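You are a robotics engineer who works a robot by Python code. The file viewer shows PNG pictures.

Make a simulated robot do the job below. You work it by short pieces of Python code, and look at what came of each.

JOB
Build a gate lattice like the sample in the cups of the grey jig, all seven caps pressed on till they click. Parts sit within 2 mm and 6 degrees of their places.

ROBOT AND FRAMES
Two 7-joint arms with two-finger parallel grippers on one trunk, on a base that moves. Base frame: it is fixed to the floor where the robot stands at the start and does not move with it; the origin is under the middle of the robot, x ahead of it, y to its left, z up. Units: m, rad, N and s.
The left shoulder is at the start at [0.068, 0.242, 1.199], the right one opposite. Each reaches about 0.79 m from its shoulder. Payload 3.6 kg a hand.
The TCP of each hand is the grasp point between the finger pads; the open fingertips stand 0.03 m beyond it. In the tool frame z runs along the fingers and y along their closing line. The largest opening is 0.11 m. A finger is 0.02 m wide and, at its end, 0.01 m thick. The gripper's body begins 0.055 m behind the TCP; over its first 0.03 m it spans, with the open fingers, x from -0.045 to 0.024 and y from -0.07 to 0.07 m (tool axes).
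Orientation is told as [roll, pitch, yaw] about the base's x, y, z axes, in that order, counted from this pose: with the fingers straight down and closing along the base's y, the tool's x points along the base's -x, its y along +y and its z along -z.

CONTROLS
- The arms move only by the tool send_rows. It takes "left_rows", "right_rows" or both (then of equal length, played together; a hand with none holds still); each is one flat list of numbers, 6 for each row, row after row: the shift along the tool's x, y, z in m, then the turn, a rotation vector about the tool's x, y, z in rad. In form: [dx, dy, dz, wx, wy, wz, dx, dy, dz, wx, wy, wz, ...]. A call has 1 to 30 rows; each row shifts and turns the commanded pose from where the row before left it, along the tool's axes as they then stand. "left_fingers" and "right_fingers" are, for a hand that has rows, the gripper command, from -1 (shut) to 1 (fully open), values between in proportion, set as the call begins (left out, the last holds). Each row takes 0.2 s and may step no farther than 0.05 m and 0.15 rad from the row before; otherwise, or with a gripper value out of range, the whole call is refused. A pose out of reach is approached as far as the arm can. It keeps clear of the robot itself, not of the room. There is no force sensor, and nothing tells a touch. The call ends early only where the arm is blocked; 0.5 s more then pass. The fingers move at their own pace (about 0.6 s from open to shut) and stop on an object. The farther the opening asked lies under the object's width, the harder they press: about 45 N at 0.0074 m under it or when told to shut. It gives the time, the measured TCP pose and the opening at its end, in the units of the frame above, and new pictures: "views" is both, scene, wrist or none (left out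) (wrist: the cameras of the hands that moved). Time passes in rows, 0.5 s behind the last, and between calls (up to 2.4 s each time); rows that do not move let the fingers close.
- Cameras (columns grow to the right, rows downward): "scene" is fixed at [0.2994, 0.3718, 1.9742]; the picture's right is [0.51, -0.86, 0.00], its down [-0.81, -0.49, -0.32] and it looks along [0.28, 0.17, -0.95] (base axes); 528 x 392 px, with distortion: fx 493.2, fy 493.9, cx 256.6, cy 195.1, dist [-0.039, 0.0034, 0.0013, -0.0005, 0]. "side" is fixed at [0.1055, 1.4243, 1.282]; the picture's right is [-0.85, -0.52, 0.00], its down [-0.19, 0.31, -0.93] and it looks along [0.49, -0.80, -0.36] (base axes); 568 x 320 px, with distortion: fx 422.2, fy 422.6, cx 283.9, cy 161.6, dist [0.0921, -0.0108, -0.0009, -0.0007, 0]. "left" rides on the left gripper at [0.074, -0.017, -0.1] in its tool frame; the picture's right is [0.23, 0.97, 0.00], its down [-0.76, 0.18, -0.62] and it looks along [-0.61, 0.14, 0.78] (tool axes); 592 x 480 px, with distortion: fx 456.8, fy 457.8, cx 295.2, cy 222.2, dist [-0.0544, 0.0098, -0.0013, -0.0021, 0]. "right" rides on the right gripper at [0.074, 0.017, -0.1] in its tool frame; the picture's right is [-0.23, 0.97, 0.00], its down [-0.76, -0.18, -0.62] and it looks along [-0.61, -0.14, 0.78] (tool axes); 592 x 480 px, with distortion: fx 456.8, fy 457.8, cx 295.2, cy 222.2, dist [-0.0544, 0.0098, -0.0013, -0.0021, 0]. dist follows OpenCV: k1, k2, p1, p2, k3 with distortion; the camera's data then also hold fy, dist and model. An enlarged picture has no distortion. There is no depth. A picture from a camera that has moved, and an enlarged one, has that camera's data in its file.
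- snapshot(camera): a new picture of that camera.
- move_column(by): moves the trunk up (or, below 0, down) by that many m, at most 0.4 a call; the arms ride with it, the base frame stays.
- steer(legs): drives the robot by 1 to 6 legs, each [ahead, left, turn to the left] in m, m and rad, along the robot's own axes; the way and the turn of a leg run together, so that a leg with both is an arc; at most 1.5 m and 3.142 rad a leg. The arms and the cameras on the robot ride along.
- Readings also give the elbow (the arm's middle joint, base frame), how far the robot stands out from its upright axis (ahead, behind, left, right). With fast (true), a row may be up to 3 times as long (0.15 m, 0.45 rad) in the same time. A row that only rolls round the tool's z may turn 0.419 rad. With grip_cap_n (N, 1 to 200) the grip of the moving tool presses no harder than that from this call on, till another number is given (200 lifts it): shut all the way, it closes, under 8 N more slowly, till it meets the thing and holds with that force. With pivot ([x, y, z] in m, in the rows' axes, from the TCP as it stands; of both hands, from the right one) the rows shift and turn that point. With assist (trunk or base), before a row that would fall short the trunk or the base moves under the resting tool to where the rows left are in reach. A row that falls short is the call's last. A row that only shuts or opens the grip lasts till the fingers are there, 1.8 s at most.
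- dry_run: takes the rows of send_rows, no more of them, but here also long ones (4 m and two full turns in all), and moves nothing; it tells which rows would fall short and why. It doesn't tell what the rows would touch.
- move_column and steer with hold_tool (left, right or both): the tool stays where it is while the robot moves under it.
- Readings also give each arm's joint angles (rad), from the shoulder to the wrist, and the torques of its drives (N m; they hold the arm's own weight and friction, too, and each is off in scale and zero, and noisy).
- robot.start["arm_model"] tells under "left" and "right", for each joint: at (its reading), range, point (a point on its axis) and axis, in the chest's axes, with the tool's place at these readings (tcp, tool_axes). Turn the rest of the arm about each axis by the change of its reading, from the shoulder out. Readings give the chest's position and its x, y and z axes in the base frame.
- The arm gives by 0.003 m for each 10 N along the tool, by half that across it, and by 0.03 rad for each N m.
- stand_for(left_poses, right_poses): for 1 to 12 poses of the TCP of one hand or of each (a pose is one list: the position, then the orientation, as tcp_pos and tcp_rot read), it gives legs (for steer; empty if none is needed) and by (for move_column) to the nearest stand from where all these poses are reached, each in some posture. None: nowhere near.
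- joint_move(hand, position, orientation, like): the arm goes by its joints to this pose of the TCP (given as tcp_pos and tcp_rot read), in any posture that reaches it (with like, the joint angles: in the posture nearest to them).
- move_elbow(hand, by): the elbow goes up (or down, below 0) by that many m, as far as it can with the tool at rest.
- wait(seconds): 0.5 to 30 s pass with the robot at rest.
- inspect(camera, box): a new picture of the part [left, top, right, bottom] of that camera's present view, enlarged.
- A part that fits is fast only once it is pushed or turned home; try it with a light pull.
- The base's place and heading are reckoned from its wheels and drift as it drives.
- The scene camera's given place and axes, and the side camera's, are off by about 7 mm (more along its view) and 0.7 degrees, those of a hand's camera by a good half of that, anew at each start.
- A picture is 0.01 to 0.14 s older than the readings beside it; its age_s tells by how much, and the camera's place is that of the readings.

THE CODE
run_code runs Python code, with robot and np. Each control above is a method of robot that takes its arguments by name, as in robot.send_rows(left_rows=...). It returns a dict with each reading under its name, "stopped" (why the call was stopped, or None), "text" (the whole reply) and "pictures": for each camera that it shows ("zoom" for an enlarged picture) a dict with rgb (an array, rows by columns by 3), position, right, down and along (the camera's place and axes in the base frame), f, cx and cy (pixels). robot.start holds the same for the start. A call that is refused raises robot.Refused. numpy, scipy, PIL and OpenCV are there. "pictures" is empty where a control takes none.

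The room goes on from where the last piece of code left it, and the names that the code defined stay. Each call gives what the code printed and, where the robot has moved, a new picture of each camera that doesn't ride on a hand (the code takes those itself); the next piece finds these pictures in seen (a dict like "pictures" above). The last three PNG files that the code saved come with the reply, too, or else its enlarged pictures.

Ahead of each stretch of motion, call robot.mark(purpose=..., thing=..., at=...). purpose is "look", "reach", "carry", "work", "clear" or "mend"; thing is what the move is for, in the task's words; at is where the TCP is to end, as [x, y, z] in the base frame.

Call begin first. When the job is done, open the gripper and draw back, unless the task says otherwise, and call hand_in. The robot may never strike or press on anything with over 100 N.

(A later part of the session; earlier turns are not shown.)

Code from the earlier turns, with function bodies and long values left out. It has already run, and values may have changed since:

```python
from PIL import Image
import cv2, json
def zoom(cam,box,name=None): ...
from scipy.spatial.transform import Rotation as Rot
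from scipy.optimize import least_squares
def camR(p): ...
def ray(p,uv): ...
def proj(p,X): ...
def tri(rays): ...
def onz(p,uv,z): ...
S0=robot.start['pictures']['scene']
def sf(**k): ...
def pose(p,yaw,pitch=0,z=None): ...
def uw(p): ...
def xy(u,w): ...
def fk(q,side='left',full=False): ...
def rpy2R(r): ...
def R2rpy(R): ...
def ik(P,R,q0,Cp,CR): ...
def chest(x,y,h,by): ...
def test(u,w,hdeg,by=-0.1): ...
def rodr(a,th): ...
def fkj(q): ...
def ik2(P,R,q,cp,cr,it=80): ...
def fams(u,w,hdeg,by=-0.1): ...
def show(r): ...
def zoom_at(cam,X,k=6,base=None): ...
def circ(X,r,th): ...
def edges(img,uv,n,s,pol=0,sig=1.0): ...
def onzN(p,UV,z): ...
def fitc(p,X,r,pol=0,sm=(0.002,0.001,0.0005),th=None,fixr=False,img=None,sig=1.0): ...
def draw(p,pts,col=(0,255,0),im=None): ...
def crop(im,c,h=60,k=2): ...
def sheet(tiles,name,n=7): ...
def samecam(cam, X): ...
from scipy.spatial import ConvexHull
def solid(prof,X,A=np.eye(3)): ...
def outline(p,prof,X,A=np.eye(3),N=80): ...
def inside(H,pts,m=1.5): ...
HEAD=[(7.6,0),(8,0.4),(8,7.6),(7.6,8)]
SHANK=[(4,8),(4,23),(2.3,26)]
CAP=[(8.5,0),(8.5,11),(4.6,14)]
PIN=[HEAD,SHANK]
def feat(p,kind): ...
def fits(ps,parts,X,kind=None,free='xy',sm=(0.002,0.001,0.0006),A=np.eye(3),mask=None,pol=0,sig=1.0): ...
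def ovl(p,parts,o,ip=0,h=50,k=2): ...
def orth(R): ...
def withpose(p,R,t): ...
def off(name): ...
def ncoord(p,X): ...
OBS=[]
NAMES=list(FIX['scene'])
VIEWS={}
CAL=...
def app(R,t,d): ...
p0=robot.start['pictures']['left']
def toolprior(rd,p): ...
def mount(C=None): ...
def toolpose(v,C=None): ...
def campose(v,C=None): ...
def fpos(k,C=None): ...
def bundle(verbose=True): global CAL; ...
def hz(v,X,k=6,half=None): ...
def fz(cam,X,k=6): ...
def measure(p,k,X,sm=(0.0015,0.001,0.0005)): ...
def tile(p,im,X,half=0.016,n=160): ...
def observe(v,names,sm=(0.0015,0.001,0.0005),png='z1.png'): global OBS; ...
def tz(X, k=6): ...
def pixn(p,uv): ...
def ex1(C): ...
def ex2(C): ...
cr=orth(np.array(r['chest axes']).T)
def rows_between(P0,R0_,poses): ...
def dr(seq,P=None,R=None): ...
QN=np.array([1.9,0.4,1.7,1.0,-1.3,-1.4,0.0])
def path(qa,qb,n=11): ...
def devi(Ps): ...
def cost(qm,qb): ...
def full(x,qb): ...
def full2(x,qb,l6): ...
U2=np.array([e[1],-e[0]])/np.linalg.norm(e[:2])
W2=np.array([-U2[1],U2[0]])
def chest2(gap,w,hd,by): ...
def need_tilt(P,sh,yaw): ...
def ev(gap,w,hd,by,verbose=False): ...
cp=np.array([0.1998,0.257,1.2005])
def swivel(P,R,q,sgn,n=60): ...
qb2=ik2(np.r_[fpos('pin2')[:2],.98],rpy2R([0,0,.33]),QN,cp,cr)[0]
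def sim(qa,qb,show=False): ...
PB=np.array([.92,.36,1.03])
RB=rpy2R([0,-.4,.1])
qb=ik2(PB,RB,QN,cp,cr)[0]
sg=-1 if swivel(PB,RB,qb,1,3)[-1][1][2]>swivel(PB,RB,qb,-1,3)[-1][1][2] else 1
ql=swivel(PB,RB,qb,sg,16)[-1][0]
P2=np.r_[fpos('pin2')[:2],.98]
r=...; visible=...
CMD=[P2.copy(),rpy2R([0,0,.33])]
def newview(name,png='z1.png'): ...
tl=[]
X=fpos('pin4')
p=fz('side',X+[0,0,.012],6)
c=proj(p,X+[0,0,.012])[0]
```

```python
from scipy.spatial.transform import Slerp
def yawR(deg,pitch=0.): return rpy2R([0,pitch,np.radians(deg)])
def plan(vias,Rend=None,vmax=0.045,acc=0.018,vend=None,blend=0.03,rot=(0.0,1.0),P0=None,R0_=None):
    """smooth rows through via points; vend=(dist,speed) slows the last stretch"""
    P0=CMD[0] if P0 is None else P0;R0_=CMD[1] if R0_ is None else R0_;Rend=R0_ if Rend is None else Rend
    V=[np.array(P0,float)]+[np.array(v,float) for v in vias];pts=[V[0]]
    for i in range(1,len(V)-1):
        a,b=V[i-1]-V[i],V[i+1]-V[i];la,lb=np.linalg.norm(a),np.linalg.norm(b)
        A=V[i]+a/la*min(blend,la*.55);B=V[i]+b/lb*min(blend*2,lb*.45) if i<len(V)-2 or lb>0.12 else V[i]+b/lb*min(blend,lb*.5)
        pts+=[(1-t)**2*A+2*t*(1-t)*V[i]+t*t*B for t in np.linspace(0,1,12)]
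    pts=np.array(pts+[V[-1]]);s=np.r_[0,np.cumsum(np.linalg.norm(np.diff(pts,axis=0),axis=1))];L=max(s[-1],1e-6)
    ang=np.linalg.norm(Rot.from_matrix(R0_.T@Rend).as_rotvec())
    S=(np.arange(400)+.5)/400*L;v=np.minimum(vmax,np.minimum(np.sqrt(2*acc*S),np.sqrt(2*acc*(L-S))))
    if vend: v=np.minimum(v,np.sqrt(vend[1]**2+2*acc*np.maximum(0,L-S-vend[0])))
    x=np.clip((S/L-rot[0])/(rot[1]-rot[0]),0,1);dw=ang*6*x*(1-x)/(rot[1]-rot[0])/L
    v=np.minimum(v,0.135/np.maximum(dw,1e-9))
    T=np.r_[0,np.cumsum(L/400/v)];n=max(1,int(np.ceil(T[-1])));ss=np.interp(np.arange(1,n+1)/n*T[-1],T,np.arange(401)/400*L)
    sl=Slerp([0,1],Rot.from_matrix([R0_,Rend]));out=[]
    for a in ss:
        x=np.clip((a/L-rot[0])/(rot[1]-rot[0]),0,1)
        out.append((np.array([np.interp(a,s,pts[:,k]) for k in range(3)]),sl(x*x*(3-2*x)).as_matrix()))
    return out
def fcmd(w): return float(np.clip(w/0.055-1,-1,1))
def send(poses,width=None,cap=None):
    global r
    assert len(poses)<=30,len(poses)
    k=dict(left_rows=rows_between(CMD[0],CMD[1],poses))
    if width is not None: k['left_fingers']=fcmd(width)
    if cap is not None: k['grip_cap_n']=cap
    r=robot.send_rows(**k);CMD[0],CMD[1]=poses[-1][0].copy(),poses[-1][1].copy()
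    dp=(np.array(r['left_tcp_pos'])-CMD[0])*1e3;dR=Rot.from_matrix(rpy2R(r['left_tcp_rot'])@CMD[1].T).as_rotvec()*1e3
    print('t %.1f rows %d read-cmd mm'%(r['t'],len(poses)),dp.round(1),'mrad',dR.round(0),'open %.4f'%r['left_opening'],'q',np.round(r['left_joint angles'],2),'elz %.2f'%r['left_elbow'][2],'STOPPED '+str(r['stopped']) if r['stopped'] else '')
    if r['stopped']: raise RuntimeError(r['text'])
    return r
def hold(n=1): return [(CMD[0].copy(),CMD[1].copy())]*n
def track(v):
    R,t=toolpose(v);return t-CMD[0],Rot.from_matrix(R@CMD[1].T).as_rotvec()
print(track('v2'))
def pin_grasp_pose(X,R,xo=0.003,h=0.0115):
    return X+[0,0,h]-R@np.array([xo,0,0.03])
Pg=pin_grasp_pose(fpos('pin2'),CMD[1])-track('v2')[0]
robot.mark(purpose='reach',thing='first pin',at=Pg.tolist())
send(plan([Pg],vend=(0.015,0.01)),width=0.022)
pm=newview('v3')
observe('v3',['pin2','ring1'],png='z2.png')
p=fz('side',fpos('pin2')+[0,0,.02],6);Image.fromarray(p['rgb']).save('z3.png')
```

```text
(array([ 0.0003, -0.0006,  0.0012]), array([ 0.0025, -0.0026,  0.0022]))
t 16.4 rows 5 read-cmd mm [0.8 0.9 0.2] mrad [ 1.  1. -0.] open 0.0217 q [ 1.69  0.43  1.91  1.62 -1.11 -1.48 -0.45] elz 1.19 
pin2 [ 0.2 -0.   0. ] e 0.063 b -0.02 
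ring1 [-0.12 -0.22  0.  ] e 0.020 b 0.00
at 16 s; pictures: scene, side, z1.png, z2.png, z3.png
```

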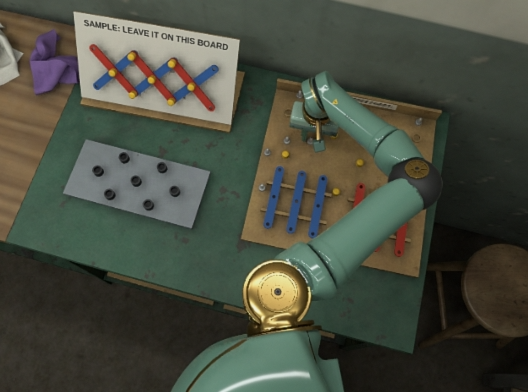

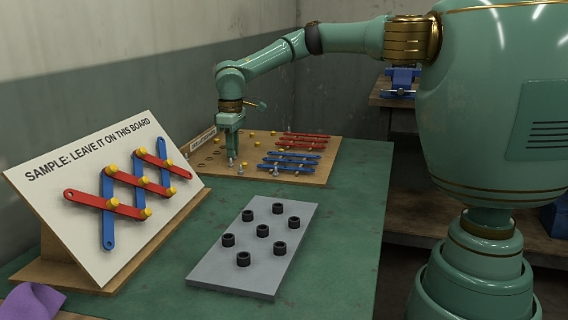

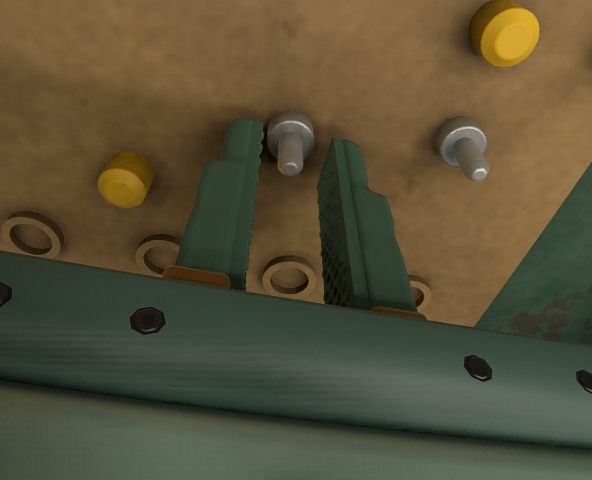

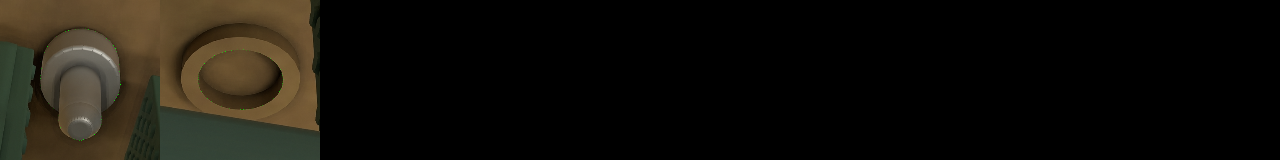

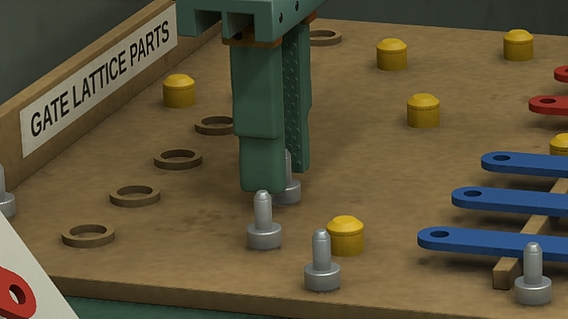

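```python
def finger_hulls(b,Rt,tt,op):
    Hs=[]
    for s in(-1,1):
        for (z0,z1,x0,x1,t0,t1) in((0.03,0.0,.0095,.012,.0105,.012),(0.002,-0.045,.012,.014,.016,.016)):
            L=np.array([[sx*x,s*(op/2+y),z] for z,x,t in((z0,x0,t0),(z1,x1,t1)) for sx in(-1,1) for y in(0,t)])
            uv=proj(b,L@Rt.T+tt);Hs.append(uv[ConvexHull(uv).vertices])
    return Hs
def pinhole(b): q=dict(b);q.pop('dist',None);return q
def visible(v,names,op=None,rad=None):
    R,t=campose(v);Rt,tt=toolpose(v);b=pinhole(withpose(p0,R,t));Hs=finger_hulls(b,Rt,tt,r['left_opening'] if op is None else op);o=[]
    for k in names:
        X=fpos(k)+off(k);d=np.dot(X-t,R[:,2])
        if d<0.03: continue
        u,w=proj(b,X)[0];m=(rad or (0.005 if k[:3]=='bar' else 0.009))*457/d
        if m<u<592-m and m<w<250+u*0.155-m and not any(inside(H,[(u,w)],m*.7)[0] for H in Hs): o.append(k)
    return o
observe('v3',visible('v3',NAMES),png=None);bundle()
Rt,tt=toolpose('v3');print('pin in tool',Rt.T@(fpos('pin2')-tt)*1e3,track('v3'))
robot.mark(purpose='reach',thing='first pin',at=CMD[0].tolist())
send(hold(1),width=0,cap=20)
pm=newview('v4');p=hz('v4',fpos('pin2')+[0,0,.01],5);Image.fromarray(p['rgb']).save('z2.png')
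```

```text
pin1 [ 0.32 -0.09  0.  ] e 0.085 b -0.03 
pin2 [0.21 0.   0.  ] e 0.066 b -0.02 
cap1 [-0.26  0.13  0.  ] e 0.084 b 0.01 
hand mm/mrad [ 1.2002  0.4576 -4.3613  1.8322  1.0188 -2.0233] +- [0.36 0.32 0.34 1.54 1.81 1.51]
z [0.8805 0.8745 0.8649 0.8612] [0.48 0.45 0.51 0.46]
scene 46 rms mm 0.029 max 0.11 [ -3.7   0.9 -15.2   1.8  -6.7 -17.3]
side 25 rms mm 0.050 max 0.16 [ 26.2   6.6 -13.5  10.7 -21.4 -13.7]
v0 16 rms mm 0.024 max 0.07 [ 0.3  0.  -0.1 -0.9  0.3  0.7]
v1 2 rms mm 0.015 max 0.02 [-0.   0.2  0.1 -0.4  0.1  0.5]
v2 7 rms mm 0.032 max 0.07 [-0.3 -0.4  0.3  0.5 -0.2 -0.1]
v3 3 rms mm 0.036 max 0.06 [ 0.2 -0.  -0.3  0.6 -0.2 -0.6]
pin in tool [ 3.0912 -1.0679 41.0565] (array([0.0002, 0.0004, 0.0006]), array([ 0.0009, -0.0003,  0.0005]))
t 17.5 rows 1 read-cmd mm [-0.1 -0.9 -1.2] mrad [ 3.  2. -0.] open 0.0067 q [ 1.69  0.42  1.91  1.62 -1.11 -1.48 -0.44] elz 1.19
at 18 s; pictures: scene, side, z1.png, z2.png
```

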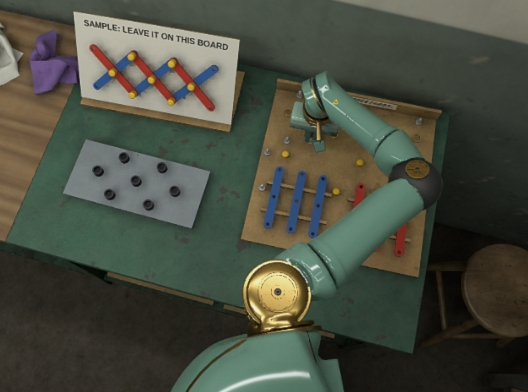

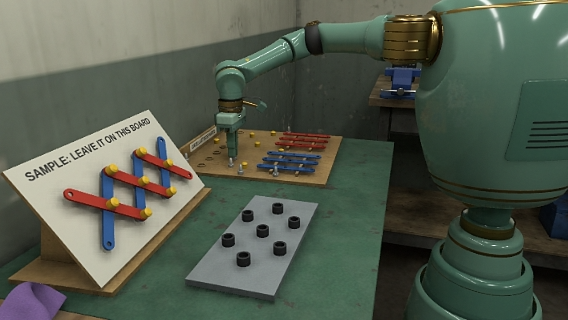

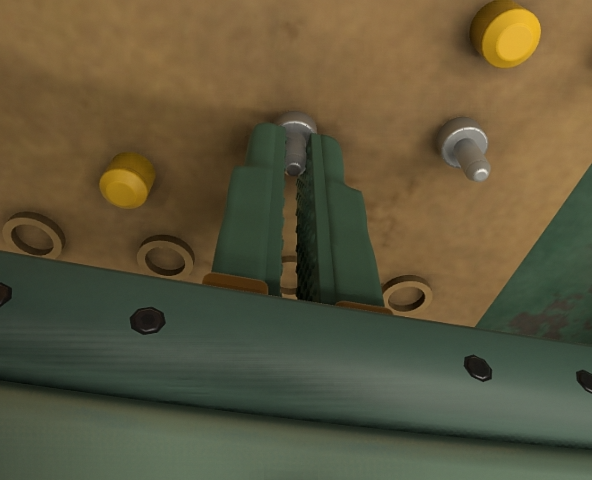

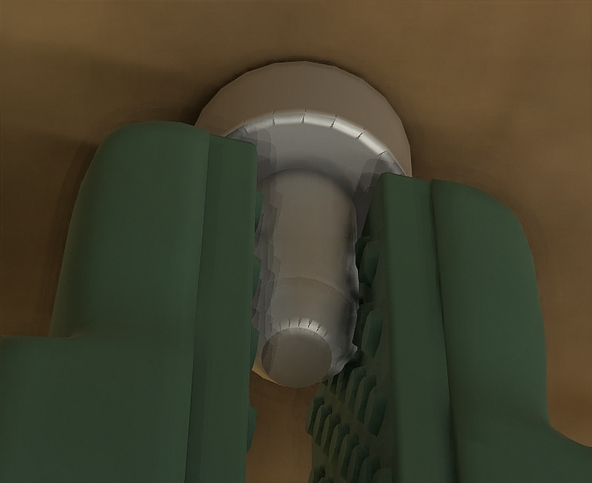

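```python
Dd=robot.start['pictures']['side'];Rsd,tsd=campose('side');D0c=withpose(Dd,Rsd,tsd);Rsc,tsc=campose('scene');S0c=withpose(S0,Rsc,tsc)
for a,b in (((240,41),(148,110)),((229,124),(204,186)),((74,12),(2,172)),((82,98),(100,287))):
    X,e=tri([ray(S0c,a),ray(D0c,b)]);print('board',X,X[:2]@U2,X[:2]@W2,e[0])
PINT=np.array([0.003,0,0.041])
def carry_to(Pt,Rt,zc,lift=None,vend=(0.01,0.012),extra=()):
    a=CMD[0].copy();a[2]=zc;b=np.array(Pt).copy();b[2]=max(zc,Pt[2]+0.012)
    return plan([a]+list(extra)+[b,Pt],Rt,vend=vend,rot=(0.08,0.92))
Rt=yawR(19);Pt=fpos('cup3')+[0,0,0.008]-Rt@PINT
robot.mark(purpose='carry',thing='pin to the centre cup',at=(Pt-[0,0,.015]).tolist())
send(carry_to(Pt,Rt,0.965))
pm=newview('v5');p=fz('side',fpos('cup3')+[0,0,.01],6);Image.fromarray(p['rgb']).save('z3.png')
observe('v5',visible('v5',NAMES),sm=(0.002,0.0015,0.001,0.0005),png='z2.png')
```

```text
board [0.8653 0.7756 1.0436] 1.0549537629864518 0.4871628464837955 0.0013207010362323642
board [0.7442 0.7377 0.8671] 0.9280983541652208 0.48649598532642235 0.0005942310537406114
board [0.7276 1.1514 1.0451] 1.0338065733355482 0.8867818959502642 0.0007630137413042424
board [0.609  1.1074 0.8656] 0.9075146093138285 0.8795621665590192 0.0027168573386774685
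t 20.9 rows 15 read-cmd mm [-0.5  0.1 -0.4] mrad [ 1.  1. -2.] open 0.0067 q [ 1.73  1.46  1.81  1.59 -1.11 -1.56 -1.4 ] elz 1.19 
cup0 [-1.41 -1.09  0.  ] e 0.017 b 0.02 
cup4 [-1.61 -0.66  0.  ] e 0.015 b 0.02
at 21 s; pictures: scene, side, z1.png, z3.png, z2.png
```

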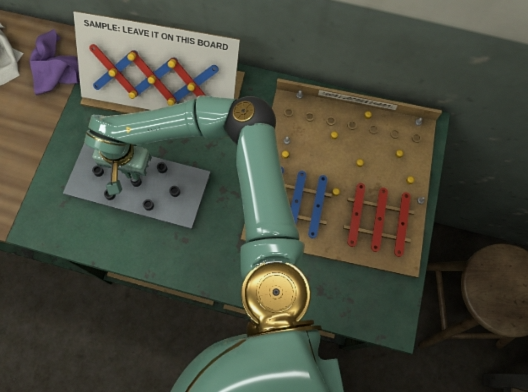

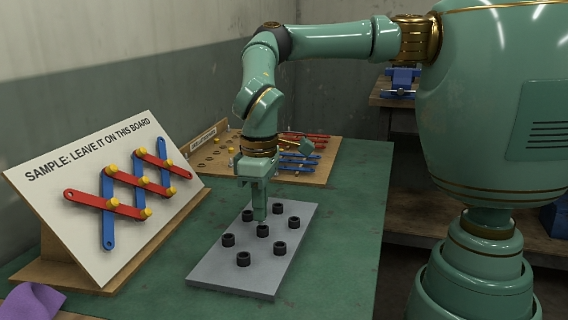

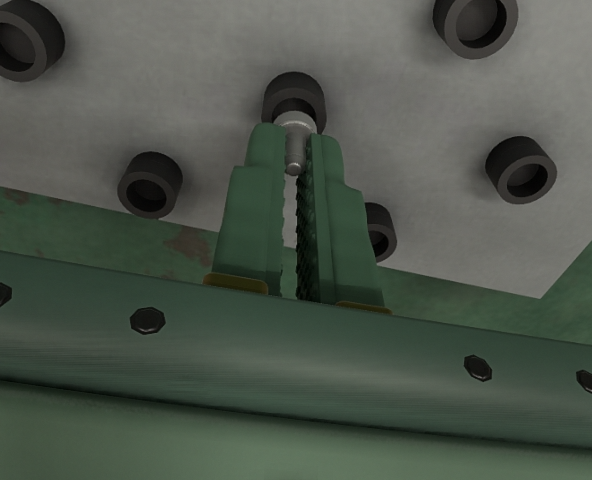

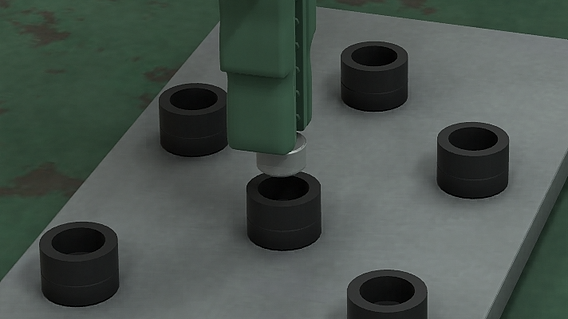

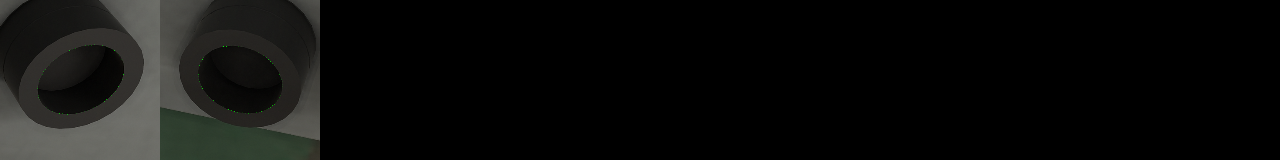

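```python
def free_mask(v,pts3,p,extra=(),m=0.0012):
    """which 3D points are unoccluded by fingers/body/extra solids in picture p"""
    Rt,tt=toolpose(v) if isinstance(v,str) else v
    uv=proj(p,pts3);sc_=p['f']/np.dot(pts3.mean(0)-p['position'],p['along']);H,Wd=p['rgb'].shape[:2]
    ok=(uv[:,0]>6)&(uv[:,0]<Wd-6)&(uv[:,1]>6)&(uv[:,1]<H-6)
    for h in finger_hulls(p,Rt,tt,r['left_opening']): ok&=~inside(h,uv,m*sc_)
    for S in extra:
        w=proj(p,S);ok&=~inside(w[ConvexHull(w).vertices],uv,m*.6*sc_)
    if np.linalg.norm(p['position']-tt)<0.2:
        c=(pts3-p['position'])@camR(p);u=295+457*c[:,0]/c[:,2];w=222+457*c[:,1]/c[:,2];ok&=(w<243+u*0.155)&(w>3)&(u>3)&(u<589)
    return ok
def observe_cups(v,extra=(),sm=(0.002,0.001,0.0005),png='z2.png'):
    global OBS
    OBS=[o for o in OBS if o[0]!=v];tiles=[];th=np.linspace(0,2*np.pi,120,endpoint=False)
    for i in range(7):
        k='cup%d'%i;X=fpos(k);R,t=campose(v);n=ncoord(withpose(p0,R,t),X)
        if abs(n[0])>.72 or not -.55<n[1]<.2: continue
        p=hz(v,X,half=0.02);ok=free_mask(v,circ(X,.00822,th),p,extra)
        if ok.mean()<.25: continue
        Xn,rr,e,E=fitc(p,X,.00822,pol=1,sm=sm,th=th[ok],fixr=ok.mean()<.9,sig=2)
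        print(k,((Xn-X)*1e3).round(2),'vis %.2f r %.2f e %.3f'%(ok.mean(),rr*1e3,e));tiles.append(tile(p,cv2.dilate(draw(p,E),np.ones((2,2))),Xn,n=200))
        if e<.08: OBS.append((v,k,ncoord(p,Xn),0.00006/ok.mean()))
    if png: sheet(tiles,png,6)
Rt,tt=toolpose('v5');held=[solid(HEAD,tt+Rt@PINT)]
observe_cups('v5',held);bundle();observe_cups('v5',held);bundle();print(track('v5'))
for k in('cup0','cup4'):
    X=fpos(k);p=hz('v5',X,half=0.022);Xn,rr,e,E=fitc(p,X,.0122,sm=(.001,.0006),sig=2);print('outer',(Xn-X)*1e3,rr,e)
```

```text
cup0 [-1.41 -1.09  0.  ] vis 1.00 r 8.22 e 0.019
cup2 [-1.33 -0.93  0.  ] vis 0.78 r 8.22 e 0.017
cup3 [-1.46 -0.75  0.  ] vis 0.47 r 8.22 e 0.017
cup4 [-1.61 -0.66  0.  ] vis 1.00 r 8.22 e 0.017
cup6 [-1.58 -0.46  0.  ] vis 0.52 r 8.22 e 0.021
hand mm/mrad [ 1.0181  0.4632 -4.3203  1.846   2.3095 -3.3047] +- [0.3  0.3  0.34 1.4  1.36 1.05]
z [0.8803 0.8743 0.8647 0.861 ] [0.41 0.4  0.5  0.45]
scene 46 rms mm 0.030 max 0.11 [ -3.2   1.5 -15.2   1.9  -7.  -19.2]
side 25 rms mm 0.050 max 0.16 [ 28.7   6.7 -13.3  10.7 -23.3 -14.4]
v0 16 rms mm 0.023 max 0.06 [ 0.2  0.   0.  -0.7 -0.   0.6]
v1 2 rms mm 0.019 max 0.03 [-0.1  0.3  0.1 -0.7 -0.   0.5]
v2 7 rms mm 0.033 max 0.07 [-0.  -0.4  0.4  0.6  0.  -0.3]
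v3 3 rms mm 0.039 max 0.06 [ 0.5  0.  -0.2  0.6 -0.1 -0.8]
v5 5 rms mm 0.019 max 0.04 [-0.4 -0.1 -0.3  0.1  0.2  0.1]
cup0 [0.   0.01 0.  ] vis 1.00 r 8.24 e 0.019
cup2 [ 0.01 -0.01  0.  ] vis 0.70 r 8.22 e 0.020
cup3 [-0.02  0.02  0.  ] vis 0.53 r 8.22 e 0.017
cup4 [0.01 0.   0.  ] vis 1.00 r 8.25 e 0.020
cup6 [-0.05  0.05  0.  ] vis 0.50 r 8.22 e 0.019
hand mm/mrad [ 1.0269  0.4746 -4.3223  1.9047  2.2709 -3.3018] +- [0.3  0.3  0.34 1.4  1.36 1.05]
z [0.8803 0.8743 0.8647 0.861 ] [0.41 0.4  0.5  0.45]
scene 46 rms mm 0.030 max 0.11 [ -3.2   1.5 -15.2   1.9  -7.  -19.2]
side 25 rms mm 0.050 max 0.16 [ 28.7   6.7 -13.3  10.7 -23.3 -14.4]
v0 16 rms mm 0.023 max 0.06 [ 0.2  0.   0.  -0.8 -0.   0.6]
v1 2 rms mm 0.019 max 0.03 [-0.1  0.3  0.1 -0.7 -0.   0.5]
v2 7 rms mm 0.033 max 0.07 [-0.  -0.4  0.4  0.6  0.  -0.3]
v3 3 rms mm 0.039 max 0.06 [ 0.5  0.  -0.2  0.6 -0.1 -0.7]
v5 5 rms mm 0.018 max 0.05 [-0.4 -0.1 -0.3  0.1  0.2  0.1]
(array([-0.0001, -0.0003,  0.0004]), array([ 0.0009,  0.0004, -0.001 ]))
outer [-0.0009 -0.0185  0.    ] 0.0119579898435137 0.024737801495294982
outer [ 0.0042 -0.0028  0.    ] 0.011957541000875632 0.02510472708022911
at 21 s; pictures: z2.png
```

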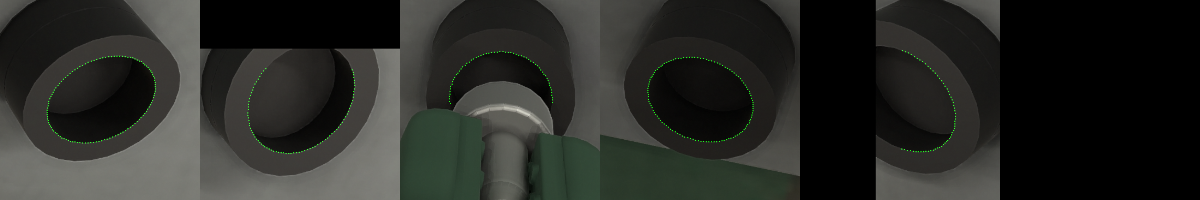

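```python
def hull_mask(v):
    Rt,tt=toolpose(v) if isinstance(v,str) else v
    def mk(ip,p,pts,n,k):
        sc_=p['f']/np.dot(tt-p['position'],p['along']);ok=np.ones(len(pts),bool)
        for h in finger_hulls(p,Rt,tt,r['left_opening']): ok&=~inside(h,pts,0.0012*sc_)
        return ok
    return mk
def fit_held_pin(v,png='z1.png',Xg=None):
    Rt,tt=toolpose(v);X=tt+Rt@PINT if Xg is None else Xg
    ph=hz(v,X+[0,0,.01],half=0.022);psd=fz('side',X+[0,0,.005],6)
    o=fits([ph,psd],[HEAD],X,None,free='xyz',sm=(0.002,0.001,0.0006,0.0004),mask=hull_mask(v),pol=-1,sig=1.2)
    Xt,rr,e,E=fitc(ph,o['X']+[0,0,.026],.002,sm=(.0007,.0004),sig=1.5)
    print('pin',o['X'],'e %.3f bias %.3f n'%(o['e'],o['bias']),[len(E_) for E_ in o['E']],'in tool',(Rt.T@(o['X']-tt)*1e3).round(2),'tip off',((Xt-o['X'])[:2]*1e3).round(2),'r %.2f'%(rr*1e3))
    if png:
        a=draw(ph,np.r_[o['E'][0],E]);a=draw(ph,outline(ph,HEAD,o['X'],N=40)[0],(255,0,255),a)
        b=draw(psd,o['E'][1]);b=crop(b,proj(psd,o['X'])[0],60,4)
        Image.fromarray(np.hstack([a[:480],b])).save(png)
    return o['X'],Xt
Xp,Xt=fit_held_pin('v5');print((Xp-fpos('cup3'))*1e3)
```

```text
pin [0.4943 0.8437 0.8886] e 0.026 bias -0.005 n [28, 24] in tool [ 3.17  0.04 41.25] tip off [-0.18 -0.28] r 2.39
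[0.5424 0.4171 8.2747]
at 21 s; pictures: z1.png
```

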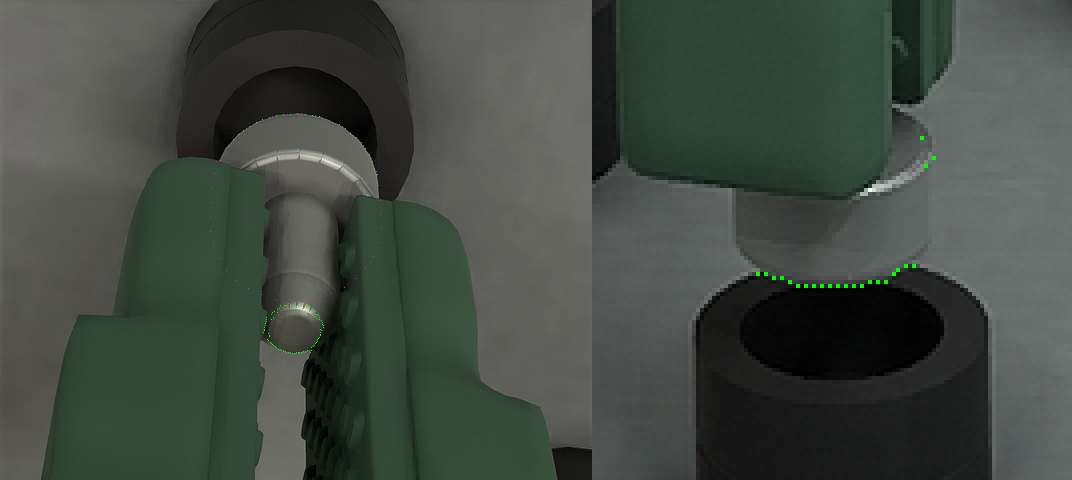

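```python
def locate(v,verbose=False):
    """refit only this view's tool pose from its observations"""
    os_=[o for o in OBS if o[0]==v];X=np.array([fpos(o[1])+off(o[1]) for o in os_]);n=np.array([o[2] for o in os_]);s=np.array([o[3] for o in os_]);Rm,tm=mount()
    def f(d):
        R,t=app(*VIEWS[v],d);c=(X-(t+R@tm))@(R@Rm);e=((c[:,:2]/c[:,2:]-n)*c[:,2:]/s[:,None]).ravel()
        return np.r_[np.sign(e)*np.sqrt(8*np.log1p(e*e/8)),d/np.r_[[.0005]*3,[.0015]*3]]
    CAL['views'][v]=least_squares(f,CAL['views'].get(v,np.zeros(6)),x_scale=1e-3).x
NV=[5]
def nv(png=None):
    NV[0]+=1;v='v%d'%NV[0];newview(v,png);return v
def look_pin(c,png='z1.png'):
    v=nv()
    for sm in((0.002,0.001,0.0005),(0.0006,0.0004)):
        Rt,tt=toolpose(v);observe_cups(v,[solid(HEAD,tt+Rt@PINT)],sm=sm,png=None);locate(v)
    Xp,Xt=fit_held_pin(v,png);d=Xp-fpos(c);print(v,'offset mm',(d*1e3).round(2),'track',(np.r_[track(v)]*1e3).round(2));return d,v
PINT=np.array([0.00317,0,0.04125])
d=Xp-fpos('cup3')
send(plan([CMD[0]-d+[0,0,.0015]],vmax=0.005))
d,v=look_pin('cup3')
```

```text
t 21.7 rows 2 read-cmd mm [ 0.6 -0.1 -0.8] mrad [ 0.  2. -2.] open 0.0067 q [ 1.74  1.46  1.82  1.58 -1.12 -1.53 -1.42] elz 1.19 
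cup0 [ 0.25 -0.34  0.  ] vis 1.00 r 8.21 e 0.018
cup2 [ 0.36 -0.14  0.  ] vis 0.80 r 8.22 e 0.016
cup3 [0.22 0.04 0.  ] vis 0.35 r 8.22 e 0.017
cup4 [0.06 0.14 0.  ] vis 1.00 r 8.22 e 0.021
cup6 [0.16 0.31 0.  ] vis 0.38 r 8.22 e 0.019
cup0 [-0.   -0.01  0.  ] vis 1.00 r 8.24 e 0.017
cup2 [-0.01  0.    0.  ] vis 0.82 r 8.22 e 0.026
cup3 [0.   0.02 0.  ] vis 0.30 r 8.22 e 0.016
cup4 [-0.  0.  0.] vis 1.00 r 8.24 e 0.017
cup6 [-0.02  0.05  0.  ] vis 0.38 r 8.22 e 0.021
pin [0.4938 0.8434 0.8817] e 0.033 bias -0.012 n [29, 38] in tool [ 3.2   0.05 41.24] tip off [-0.14 -0.29] r 2.41
v6 offset mm [0.04 0.07 1.31] track [ 0.   -0.19  0.15  0.89  1.92 -2.07]
at 22 s; pictures: scene, side, z1.png
```

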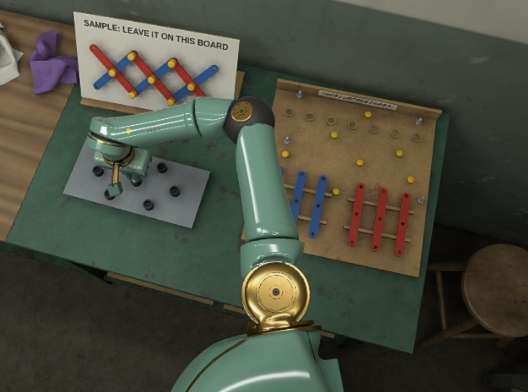

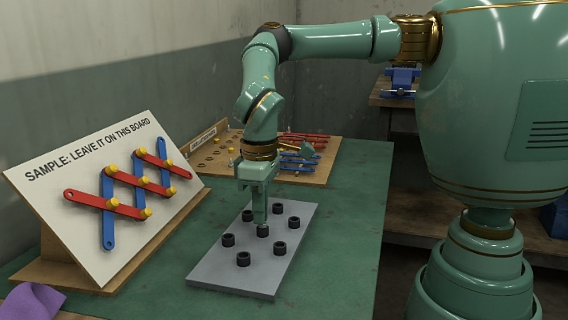

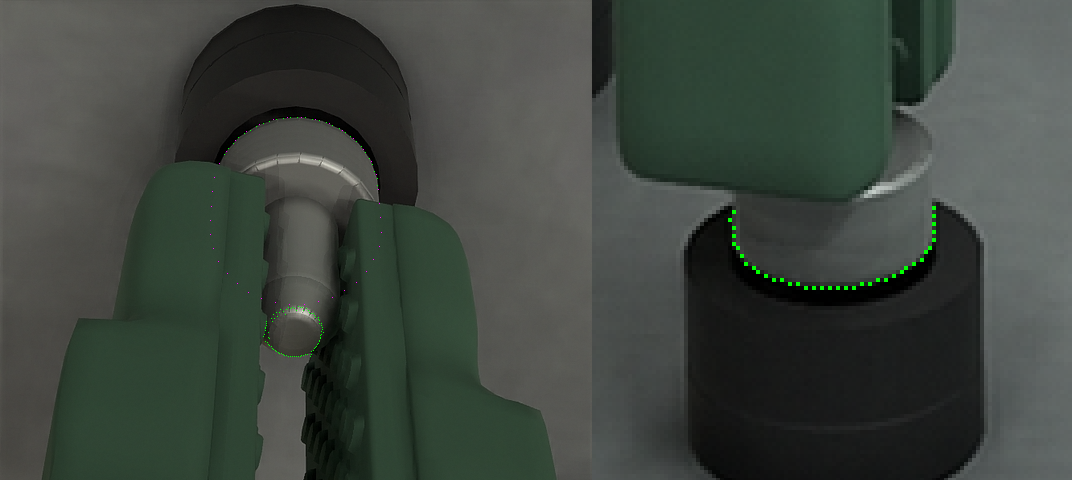

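```python
Pt=CMD[0]-d+[0,0,-.0075]
robot.mark(purpose='carry',thing='pin into the centre cup',at=Pt.tolist())
send(plan([Pt],vmax=0.003))
v=nv();Rt,tt=toolpose(v);ph=hz(v,fpos('cup3')+[0,0,.005],half=0.022);psd=fz('side',fpos('cup3'),6)
Image.fromarray(np.hstack([ph['rgb'][:480],crop(psd['rgb'],proj(psd,fpos('cup3'))[0],60,4)])).save('z1.png');print(r['left_joint torques'])
```

```text
t 22.8 rows 4 read-cmd mm [-0.6  0.1 -0.6] mrad [ 3.  2. -2.] open 0.0067 q [ 1.74  1.47  1.84  1.58 -1.14 -1.49 -1.43] elz 1.20 
[-3.81, -0.49, -5.45, -0.72, -0.05, 0.03, 0.05]
at 23 s; pictures: scene, side, z1.png
```

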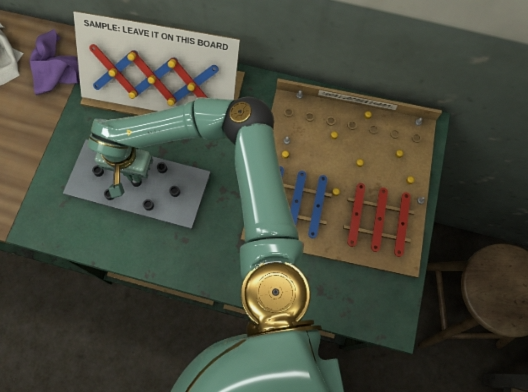

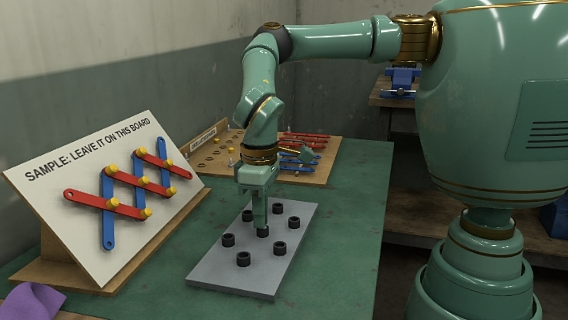

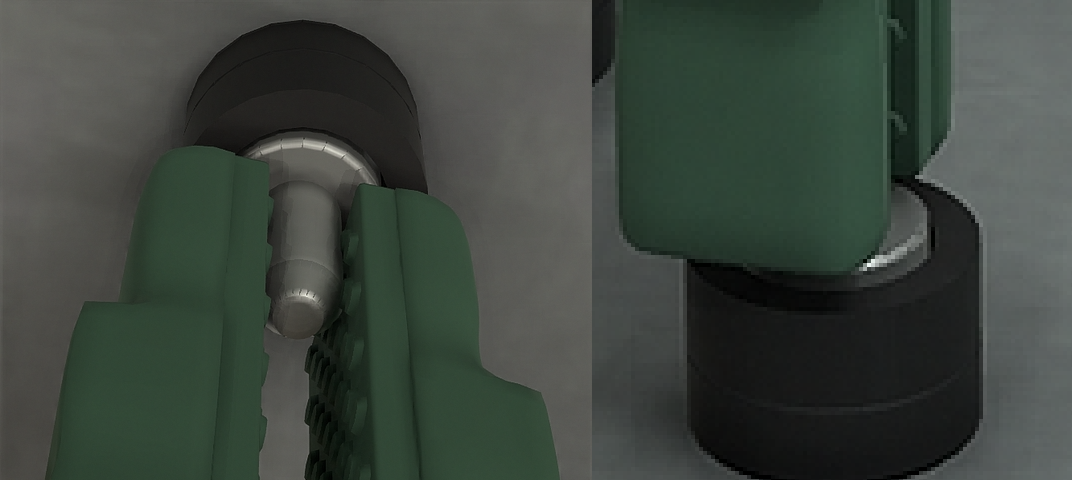

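```python
FILLED={'cup3'};GONE={'pin2'}
def observe_cups(v,extra=(),sm=(0.002,0.001,0.0005),png=None,verbose=False):
    global OBS
    OBS=[o for o in OBS if o[0]!=v];tiles=[];th=np.linspace(0,2*np.pi,120,endpoint=False);log=[]
    for i in range(7):
        k='cup%d'%i;X=fpos(k);R,t=campose(v);n=ncoord(withpose(p0,R,t),X)
        if abs(n[0])>.72 or not -.55<n[1]<.2: continue
        p=hz(v,X,half=0.022);r0=.01196 if k in FILLED else .00824
        ex=list(extra)+([solid(SHANK,X-[0,0,.0075])] if k in FILLED else [])
        ok=free_mask(v,circ(X,r0,th),p,ex)
        if ok.mean()<.22: continue
        Xn,rr,e,E=fitc(p,X,r0,pol=0 if k in FILLED else 1,sm=sm,th=th[ok],fixr=True,sig=2)
        log.append('%s %s vis %.2f e %.3f'%(k,((Xn-X)[:2]*1e3).round(2),ok.mean(),e));tiles.append(tile(p,cv2.dilate(draw(p,E),np.ones((2,2))),Xn,n=200))
        if e<.08: OBS.append((v,k,ncoord(p,Xn),0.00006/ok.mean()))
    if verbose: print('; '.join(log))
    if png: sheet(tiles,png,6)
def look_pin(c,png='z1.png'):
    v=nv()
    for j,sm in enumerate(((0.0015,0.001,0.0005),(0.0006,0.0004))):
        Rt,tt=toolpose(v);observe_cups(v,[solid(HEAD,tt+Rt@PINT)],sm=sm,verbose=j==1);locate(v)
    Xp,Xt=fit_held_pin(v,png);d=Xp-fpos(c);print(v,'offset mm',(d*1e3).round(2),'track',(np.r_[track(v)]*1e3).round(2));return d,v
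def release(width,thing):
    robot.mark(purpose='clear',thing=thing,at=(CMD[0]+[0,0,.03]).tolist());send(hold(1),width=width)
def reach(Pg,Rg,width,thing,zc=0.955,extra=()):
    robot.mark(purpose='reach',thing=thing,at=np.array(Pg).tolist())
    a=CMD[0].copy();a[2]=zc;b=np.array(Pg).copy();b[2]=zc
    send(plan([a]+list(extra)+[b,Pg],Rg,vend=(0.012,0.01),rot=(0.08,0.88),blend=0.025),width=width)
def check_part(k,png='z1.png'):
    v=nv(png);names=[n for n in visible(v,NAMES) if n not in GONE and n[:3]!='cup' and n[:4] not in GONE]
    observe(v,sorted(set(names+[k])),png=None);locate(v);Rt,tt=toolpose(v)
    X=fpos(k);p=hz(v,X+off(k),half=0.02);Xn,e,b,im=measure(p,k,X)
    T=Rt.T@(Xn-tt);print(v,k,'in tool',(T*1e3).round(2),'track',(np.r_[track(v)]*1e3).round(2));return T,v
release(0.018,'pin in the centre cup')
Rg=yawR(19);reach(pin_grasp_pose(fpos('pin4'),Rg,h=0.012),Rg,None,'second pin')
T,v=check_part('pin4')
X=fpos('cup3');p=fz('side',X,6);o=fits(p,[SHANK],X-[0,0,.0075],None,free='z',pol=0);print('pin bottom below rim',(o['X']-X)*1e3);Image.fromarray(p['rgb']).save('z2.png')
```

```text
t 23.4 rows 1 read-cmd mm [-0.3  0.  -1. ] mrad [ 2.  3. -2.] open 0.0178 q [ 1.74  1.47  1.84  1.58 -1.14 -1.49 -1.43] elz 1.20 
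t 26.4 rows 12 read-cmd mm [ 0.9 -0.8 -1.4] mrad [ 1.  0. -2.] open 0.0178 q [ 1.73  0.48  1.97  2.2  -0.92 -1.45 -1.11] elz 1.20 
bar0_1 [ 0.2  -0.67  0.  ] e 0.019 b 0.04 
bar1_0 [-0.16 -0.48  0.  ] e 0.016 b 0.05 
pin4 [ 0.19 -0.91  0.  ] e 0.068 b -0.03 
v8 pin4 in tool [ 3.1  -0.33 42.38] track [-0.05  0.25  0.38 -0.36 -0.35 -0.29]
pin bottom below rim [ 0.      0.     -8.3768]
at 26 s; pictures: scene, side, z1.png, z2.png
```

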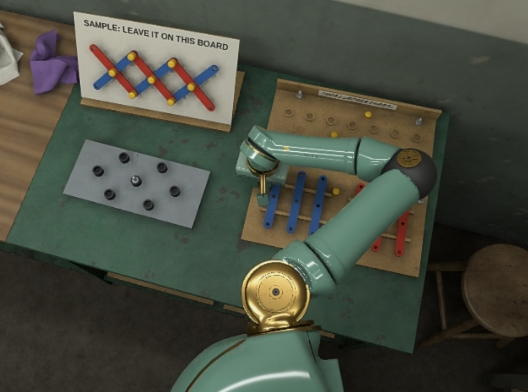

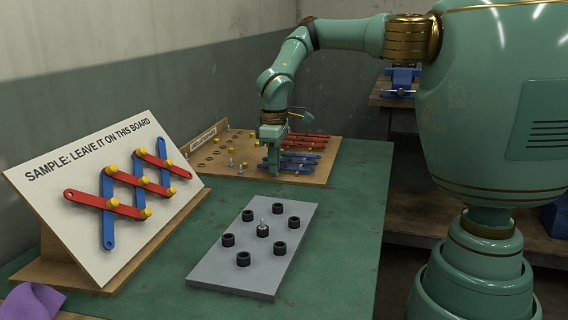

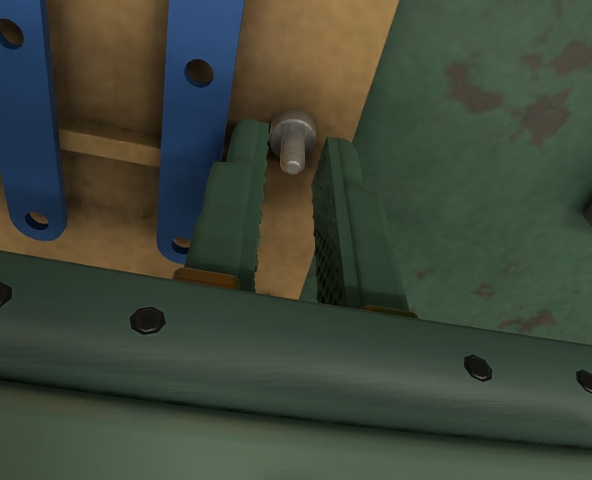

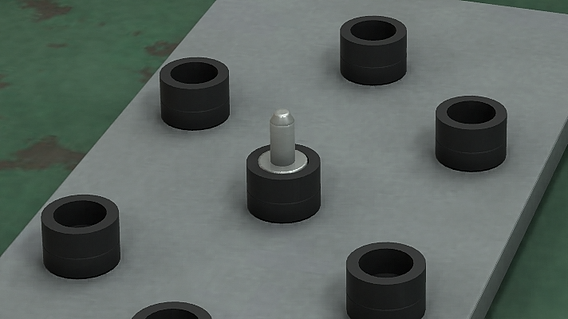

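```python
def newview(name,png='z1.png',usecmd=True):
    pm=robot.snapshot(camera='left')['pictures']['left'];R,t=toolprior(r,pm)
    if usecmd and np.linalg.norm(t-CMD[0])<0.0025: R=Rot.from_matrix([R,CMD[1]]).mean().as_matrix();t=(t+CMD[0])/2
    VIEWS[name]=(R,t)
    if png: Image.fromarray(pm['rgb']).save(png)
    return pm
def grip(thing,cap=20):
    robot.mark(purpose='reach',thing=thing,at=CMD[0].tolist());send(hold(1),width=0,cap=cap)
def carry_pin(k,c,T,Rt,extra=(),zc=0.96):
    global PINT
    PINT=np.array([T[0],0,T[2]]);GONE.add(k)
    Pt=fpos(c)+[0,0,0.003]-Rt@PINT
    robot.mark(purpose='carry',thing='pin to its cup in the jig',at=(Pt-[0,0,.0107]).tolist())
    send(carry_to(Pt,Rt,zc,extra=extra,vend=(0.006,0.01)))
    return look_pin(c)
grip('second pin');assert 0.005<r['left_opening']<0.009
d,v=carry_pin('pin4','cup0',T,yawR(19))
```

```text
t 27.1 rows 1 read-cmd mm [ 0.7 -0.  -0.5] mrad [ 1.  0. -2.] open 0.0069 q [ 1.73  0.48  1.97  2.2  -0.92 -1.45 -1.11] elz 1.19 
t 30.3 rows 13 read-cmd mm [-0.5  0.9 -0.9] mrad [ 0.  2. -2.] open 0.0069 q [ 1.84  1.81  1.7   1.03 -1.22 -1.58 -1.18] elz 1.18 
cup0 [ 0.07 -0.03] vis 0.33 e 0.017; cup1 [ 0.01 -0.02] vis 1.00 e 0.019; cup3 [-0.04  0.05] vis 0.43 e 0.023
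pin [0.4645 0.9389 0.8839] e 0.040 bias -0.018 n [29, 36] in tool [ 3.38  0.07 41.94] tip off [-0.17 -0.28] r 2.40
v9 offset mm [-1.02  0.7   3.6 ] track [-0.7   0.75  0.15 -0.4   0.79 -0.09]
at 30 s; pictures: scene, side, z1.png
```

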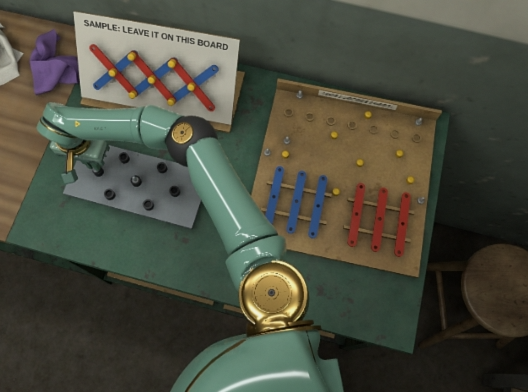

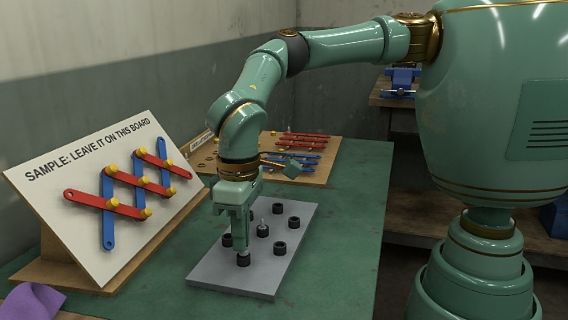

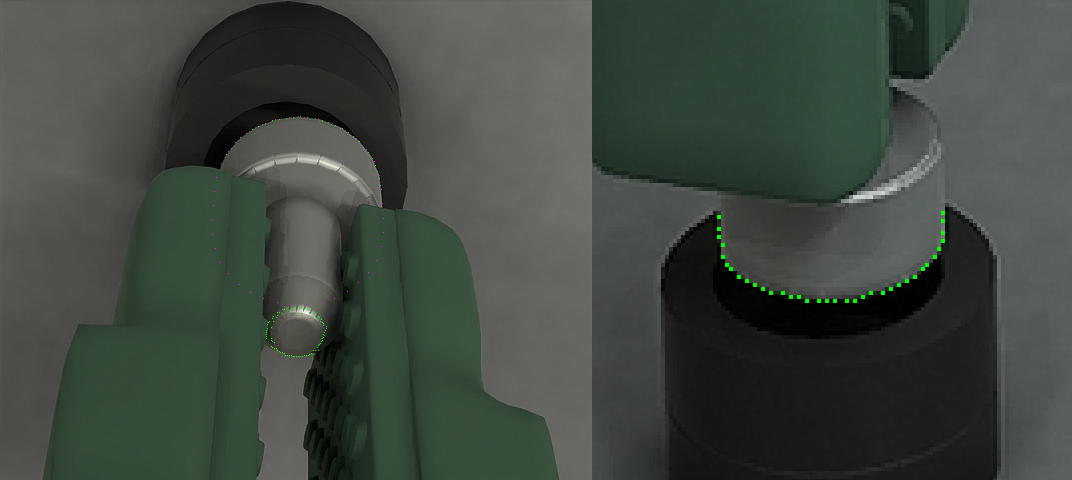

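```python
def seat_pin(c,d):
    for it in range(3):
        if np.linalg.norm(d[:2])<0.00017: break
        send(plan([CMD[0]-d+[0,0,.0012]],vmax=0.004));d,v=look_pin(c)
    assert np.linalg.norm(d[:2])<0.00017,d
    send(plan([CMD[0]-d+[0,0,-.0077]],vmax=0.003))
    v=nv();ph=hz(v,fpos(c)+[0,0,.005],half=0.022);psd=fz('side',fpos(c),6)
    Image.fromarray(np.hstack([ph['rgb'][:480],crop(psd['rgb'],proj(psd,fpos(c))[0],60,4)])).save('z2.png');FILLED.add(c)
seat_pin('cup0',d)
```

```text
t 31.0 rows 1 read-cmd mm [-0.4  0.2 -2. ] mrad [ 1.  0. -2.] open 0.0069 q [ 1.85  1.81  1.7   1.04 -1.22 -1.57 -1.18] elz 1.18 
cup0 [ 0.06 -0.06] vis 0.27 e 0.015; cup1 [-0.01 -0.  ] vis 1.00 e 0.021; cup3 [-0.01  0.04] vis 0.43 e 0.023
pin [0.4656 0.938  0.8811] e 0.039 bias -0.022 n [29, 39] in tool [ 3.38  0.08 41.95] tip off [-0.17 -0.29] r 2.40
v10 offset mm [ 0.15 -0.25  0.76] track [-0.56  0.49 -0.27 -0.41  0.45  0.15]
t 31.4 rows 1 read-cmd mm [ 0.3  0.  -1. ] mrad [ 1.  0. -2.] open 0.0069 q [ 1.85  1.8   1.7   1.04 -1.22 -1.57 -1.18] elz 1.18 
cup0 [ 0.04 -0.03] vis 0.38 e 0.019; cup1 [-0.  0.] vis 1.00 e 0.020; cup3 [-0.04  0.06] vis 0.45 e 0.018
pin [0.466  0.9379 0.8818] e 0.033 bias -0.013 n [29, 38] in tool [ 3.36  0.08 41.98] tip off [-0.2  -0.29] r 2.41
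v11 offset mm [ 0.47 -0.3   1.45] track [-0.12  0.18  0.01 -0.42 -0.11 -0.18]
t 31.7 rows 1 read-cmd mm [ 0.8 -0.3 -0.7] mrad [ 1.  0. -2.] open 0.0069 q [ 1.85  1.8   1.7   1.04 -1.22 -1.57 -1.18] elz 1.18 
cup0 [ 0.04 -0.03] vis 0.39 e 0.019; cup1 [-0.  0.] vis 1.00 e 0.018; cup3 [-0.05  0.05] vis 0.45 e 0.024
pin [0.466  0.938  0.8818] e 0.029 bias -0.012 n [29, 38] in tool [ 3.37  0.08 41.96] tip off [-0.2  -0.26] r 2.41
v12 offset mm [ 0.48 -0.29  1.48] track [ 0.35 -0.09  0.27 -0.5  -0.28 -0.16]
Traceback (most recent call last):
  File "code53", line 10, in <module>
    seat_pin('cup0',d)
    ~~~~~~~~^^^^^^^^^^
  File "code53", line 6, in seat_pin
    assert np.linalg.norm(d[:2])<0.00017,d
           ^^^^^^^^^^^^^^^^^^^^^^^^^^^^^
AssertionError: [ 0.0005 -0.0003  0.0015]
at 32 s; pictures: scene, side, z1.png
```

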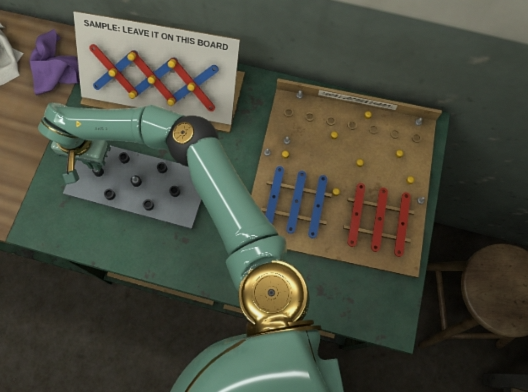

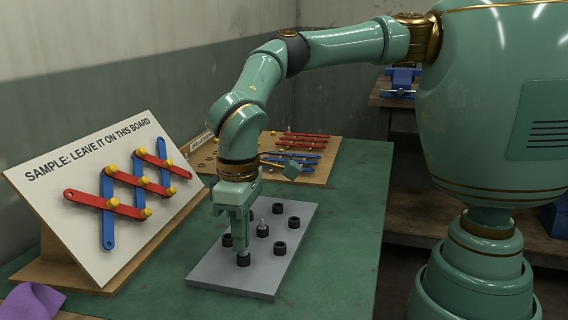

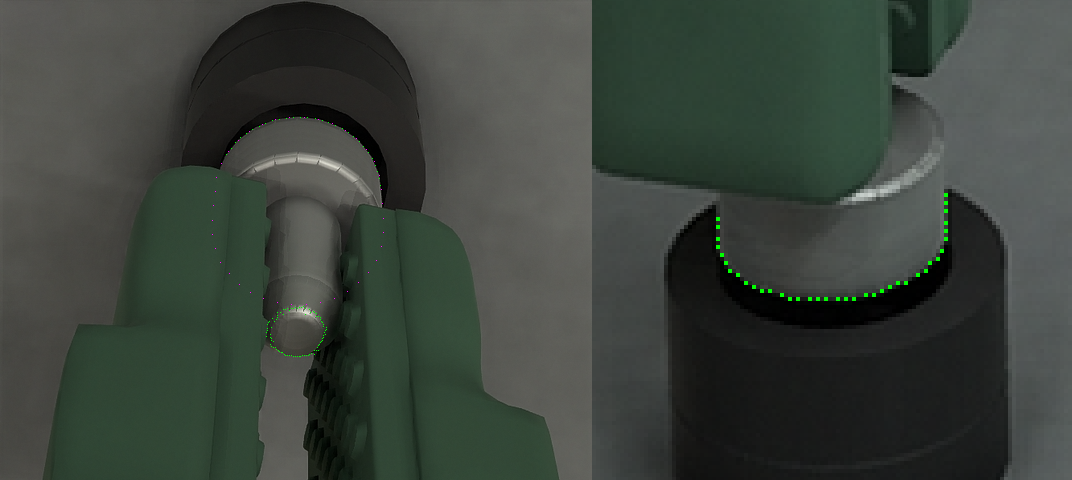

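```python
def look_pin(c,png='z1.png'):
    v=nv()
    for j,sm in enumerate(((0.0015,0.001,0.0005),(0.0006,0.0004))):
        Rt,tt=toolpose(v);FILLED.add(c);observe_cups(v,[solid(HEAD,tt+Rt@PINT)],sm=sm,verbose=False);locate(v);FILLED.discard(c)
    Xp,Xt=fit_held_pin(v,png);d=Xp-fpos(c);Rt,tt=toolpose(v)
    print(v,'offset mm',(d*1e3).round(2),'by tool',((tt+Rt@PINT-fpos(c))*1e3).round(2),'track',(np.r_[track(v)]*1e3).round(2));return d,v
PINT=np.array([0.00337,0.00008,0.04196])
send(plan([CMD[0]+[-.00005,.0001,-.0023]],vmax=0.0012))
d,v=look_pin('cup0')
```

```text
t 32.4 rows 2 read-cmd mm [ 0.6  0.7 -0.9] mrad [ 1.  0. -2.] open 0.0069 q [ 1.86  1.81  1.7   1.03 -1.23 -1.56 -1.18] elz 1.18 
pin [0.4658 0.9386 0.8804] e 0.052 bias 0.012 n [29, 42] in tool [ 3.42  0.02 41.64] tip off [-0.31 -0.31] r 2.38
v13 offset mm [0.27 0.39 0.04] by tool [ 0.3   0.46 -0.27] track [ 0.21  0.56  0.81 -0.46 -0.63  0.35]
at 32 s; pictures: scene, side, z1.png
```

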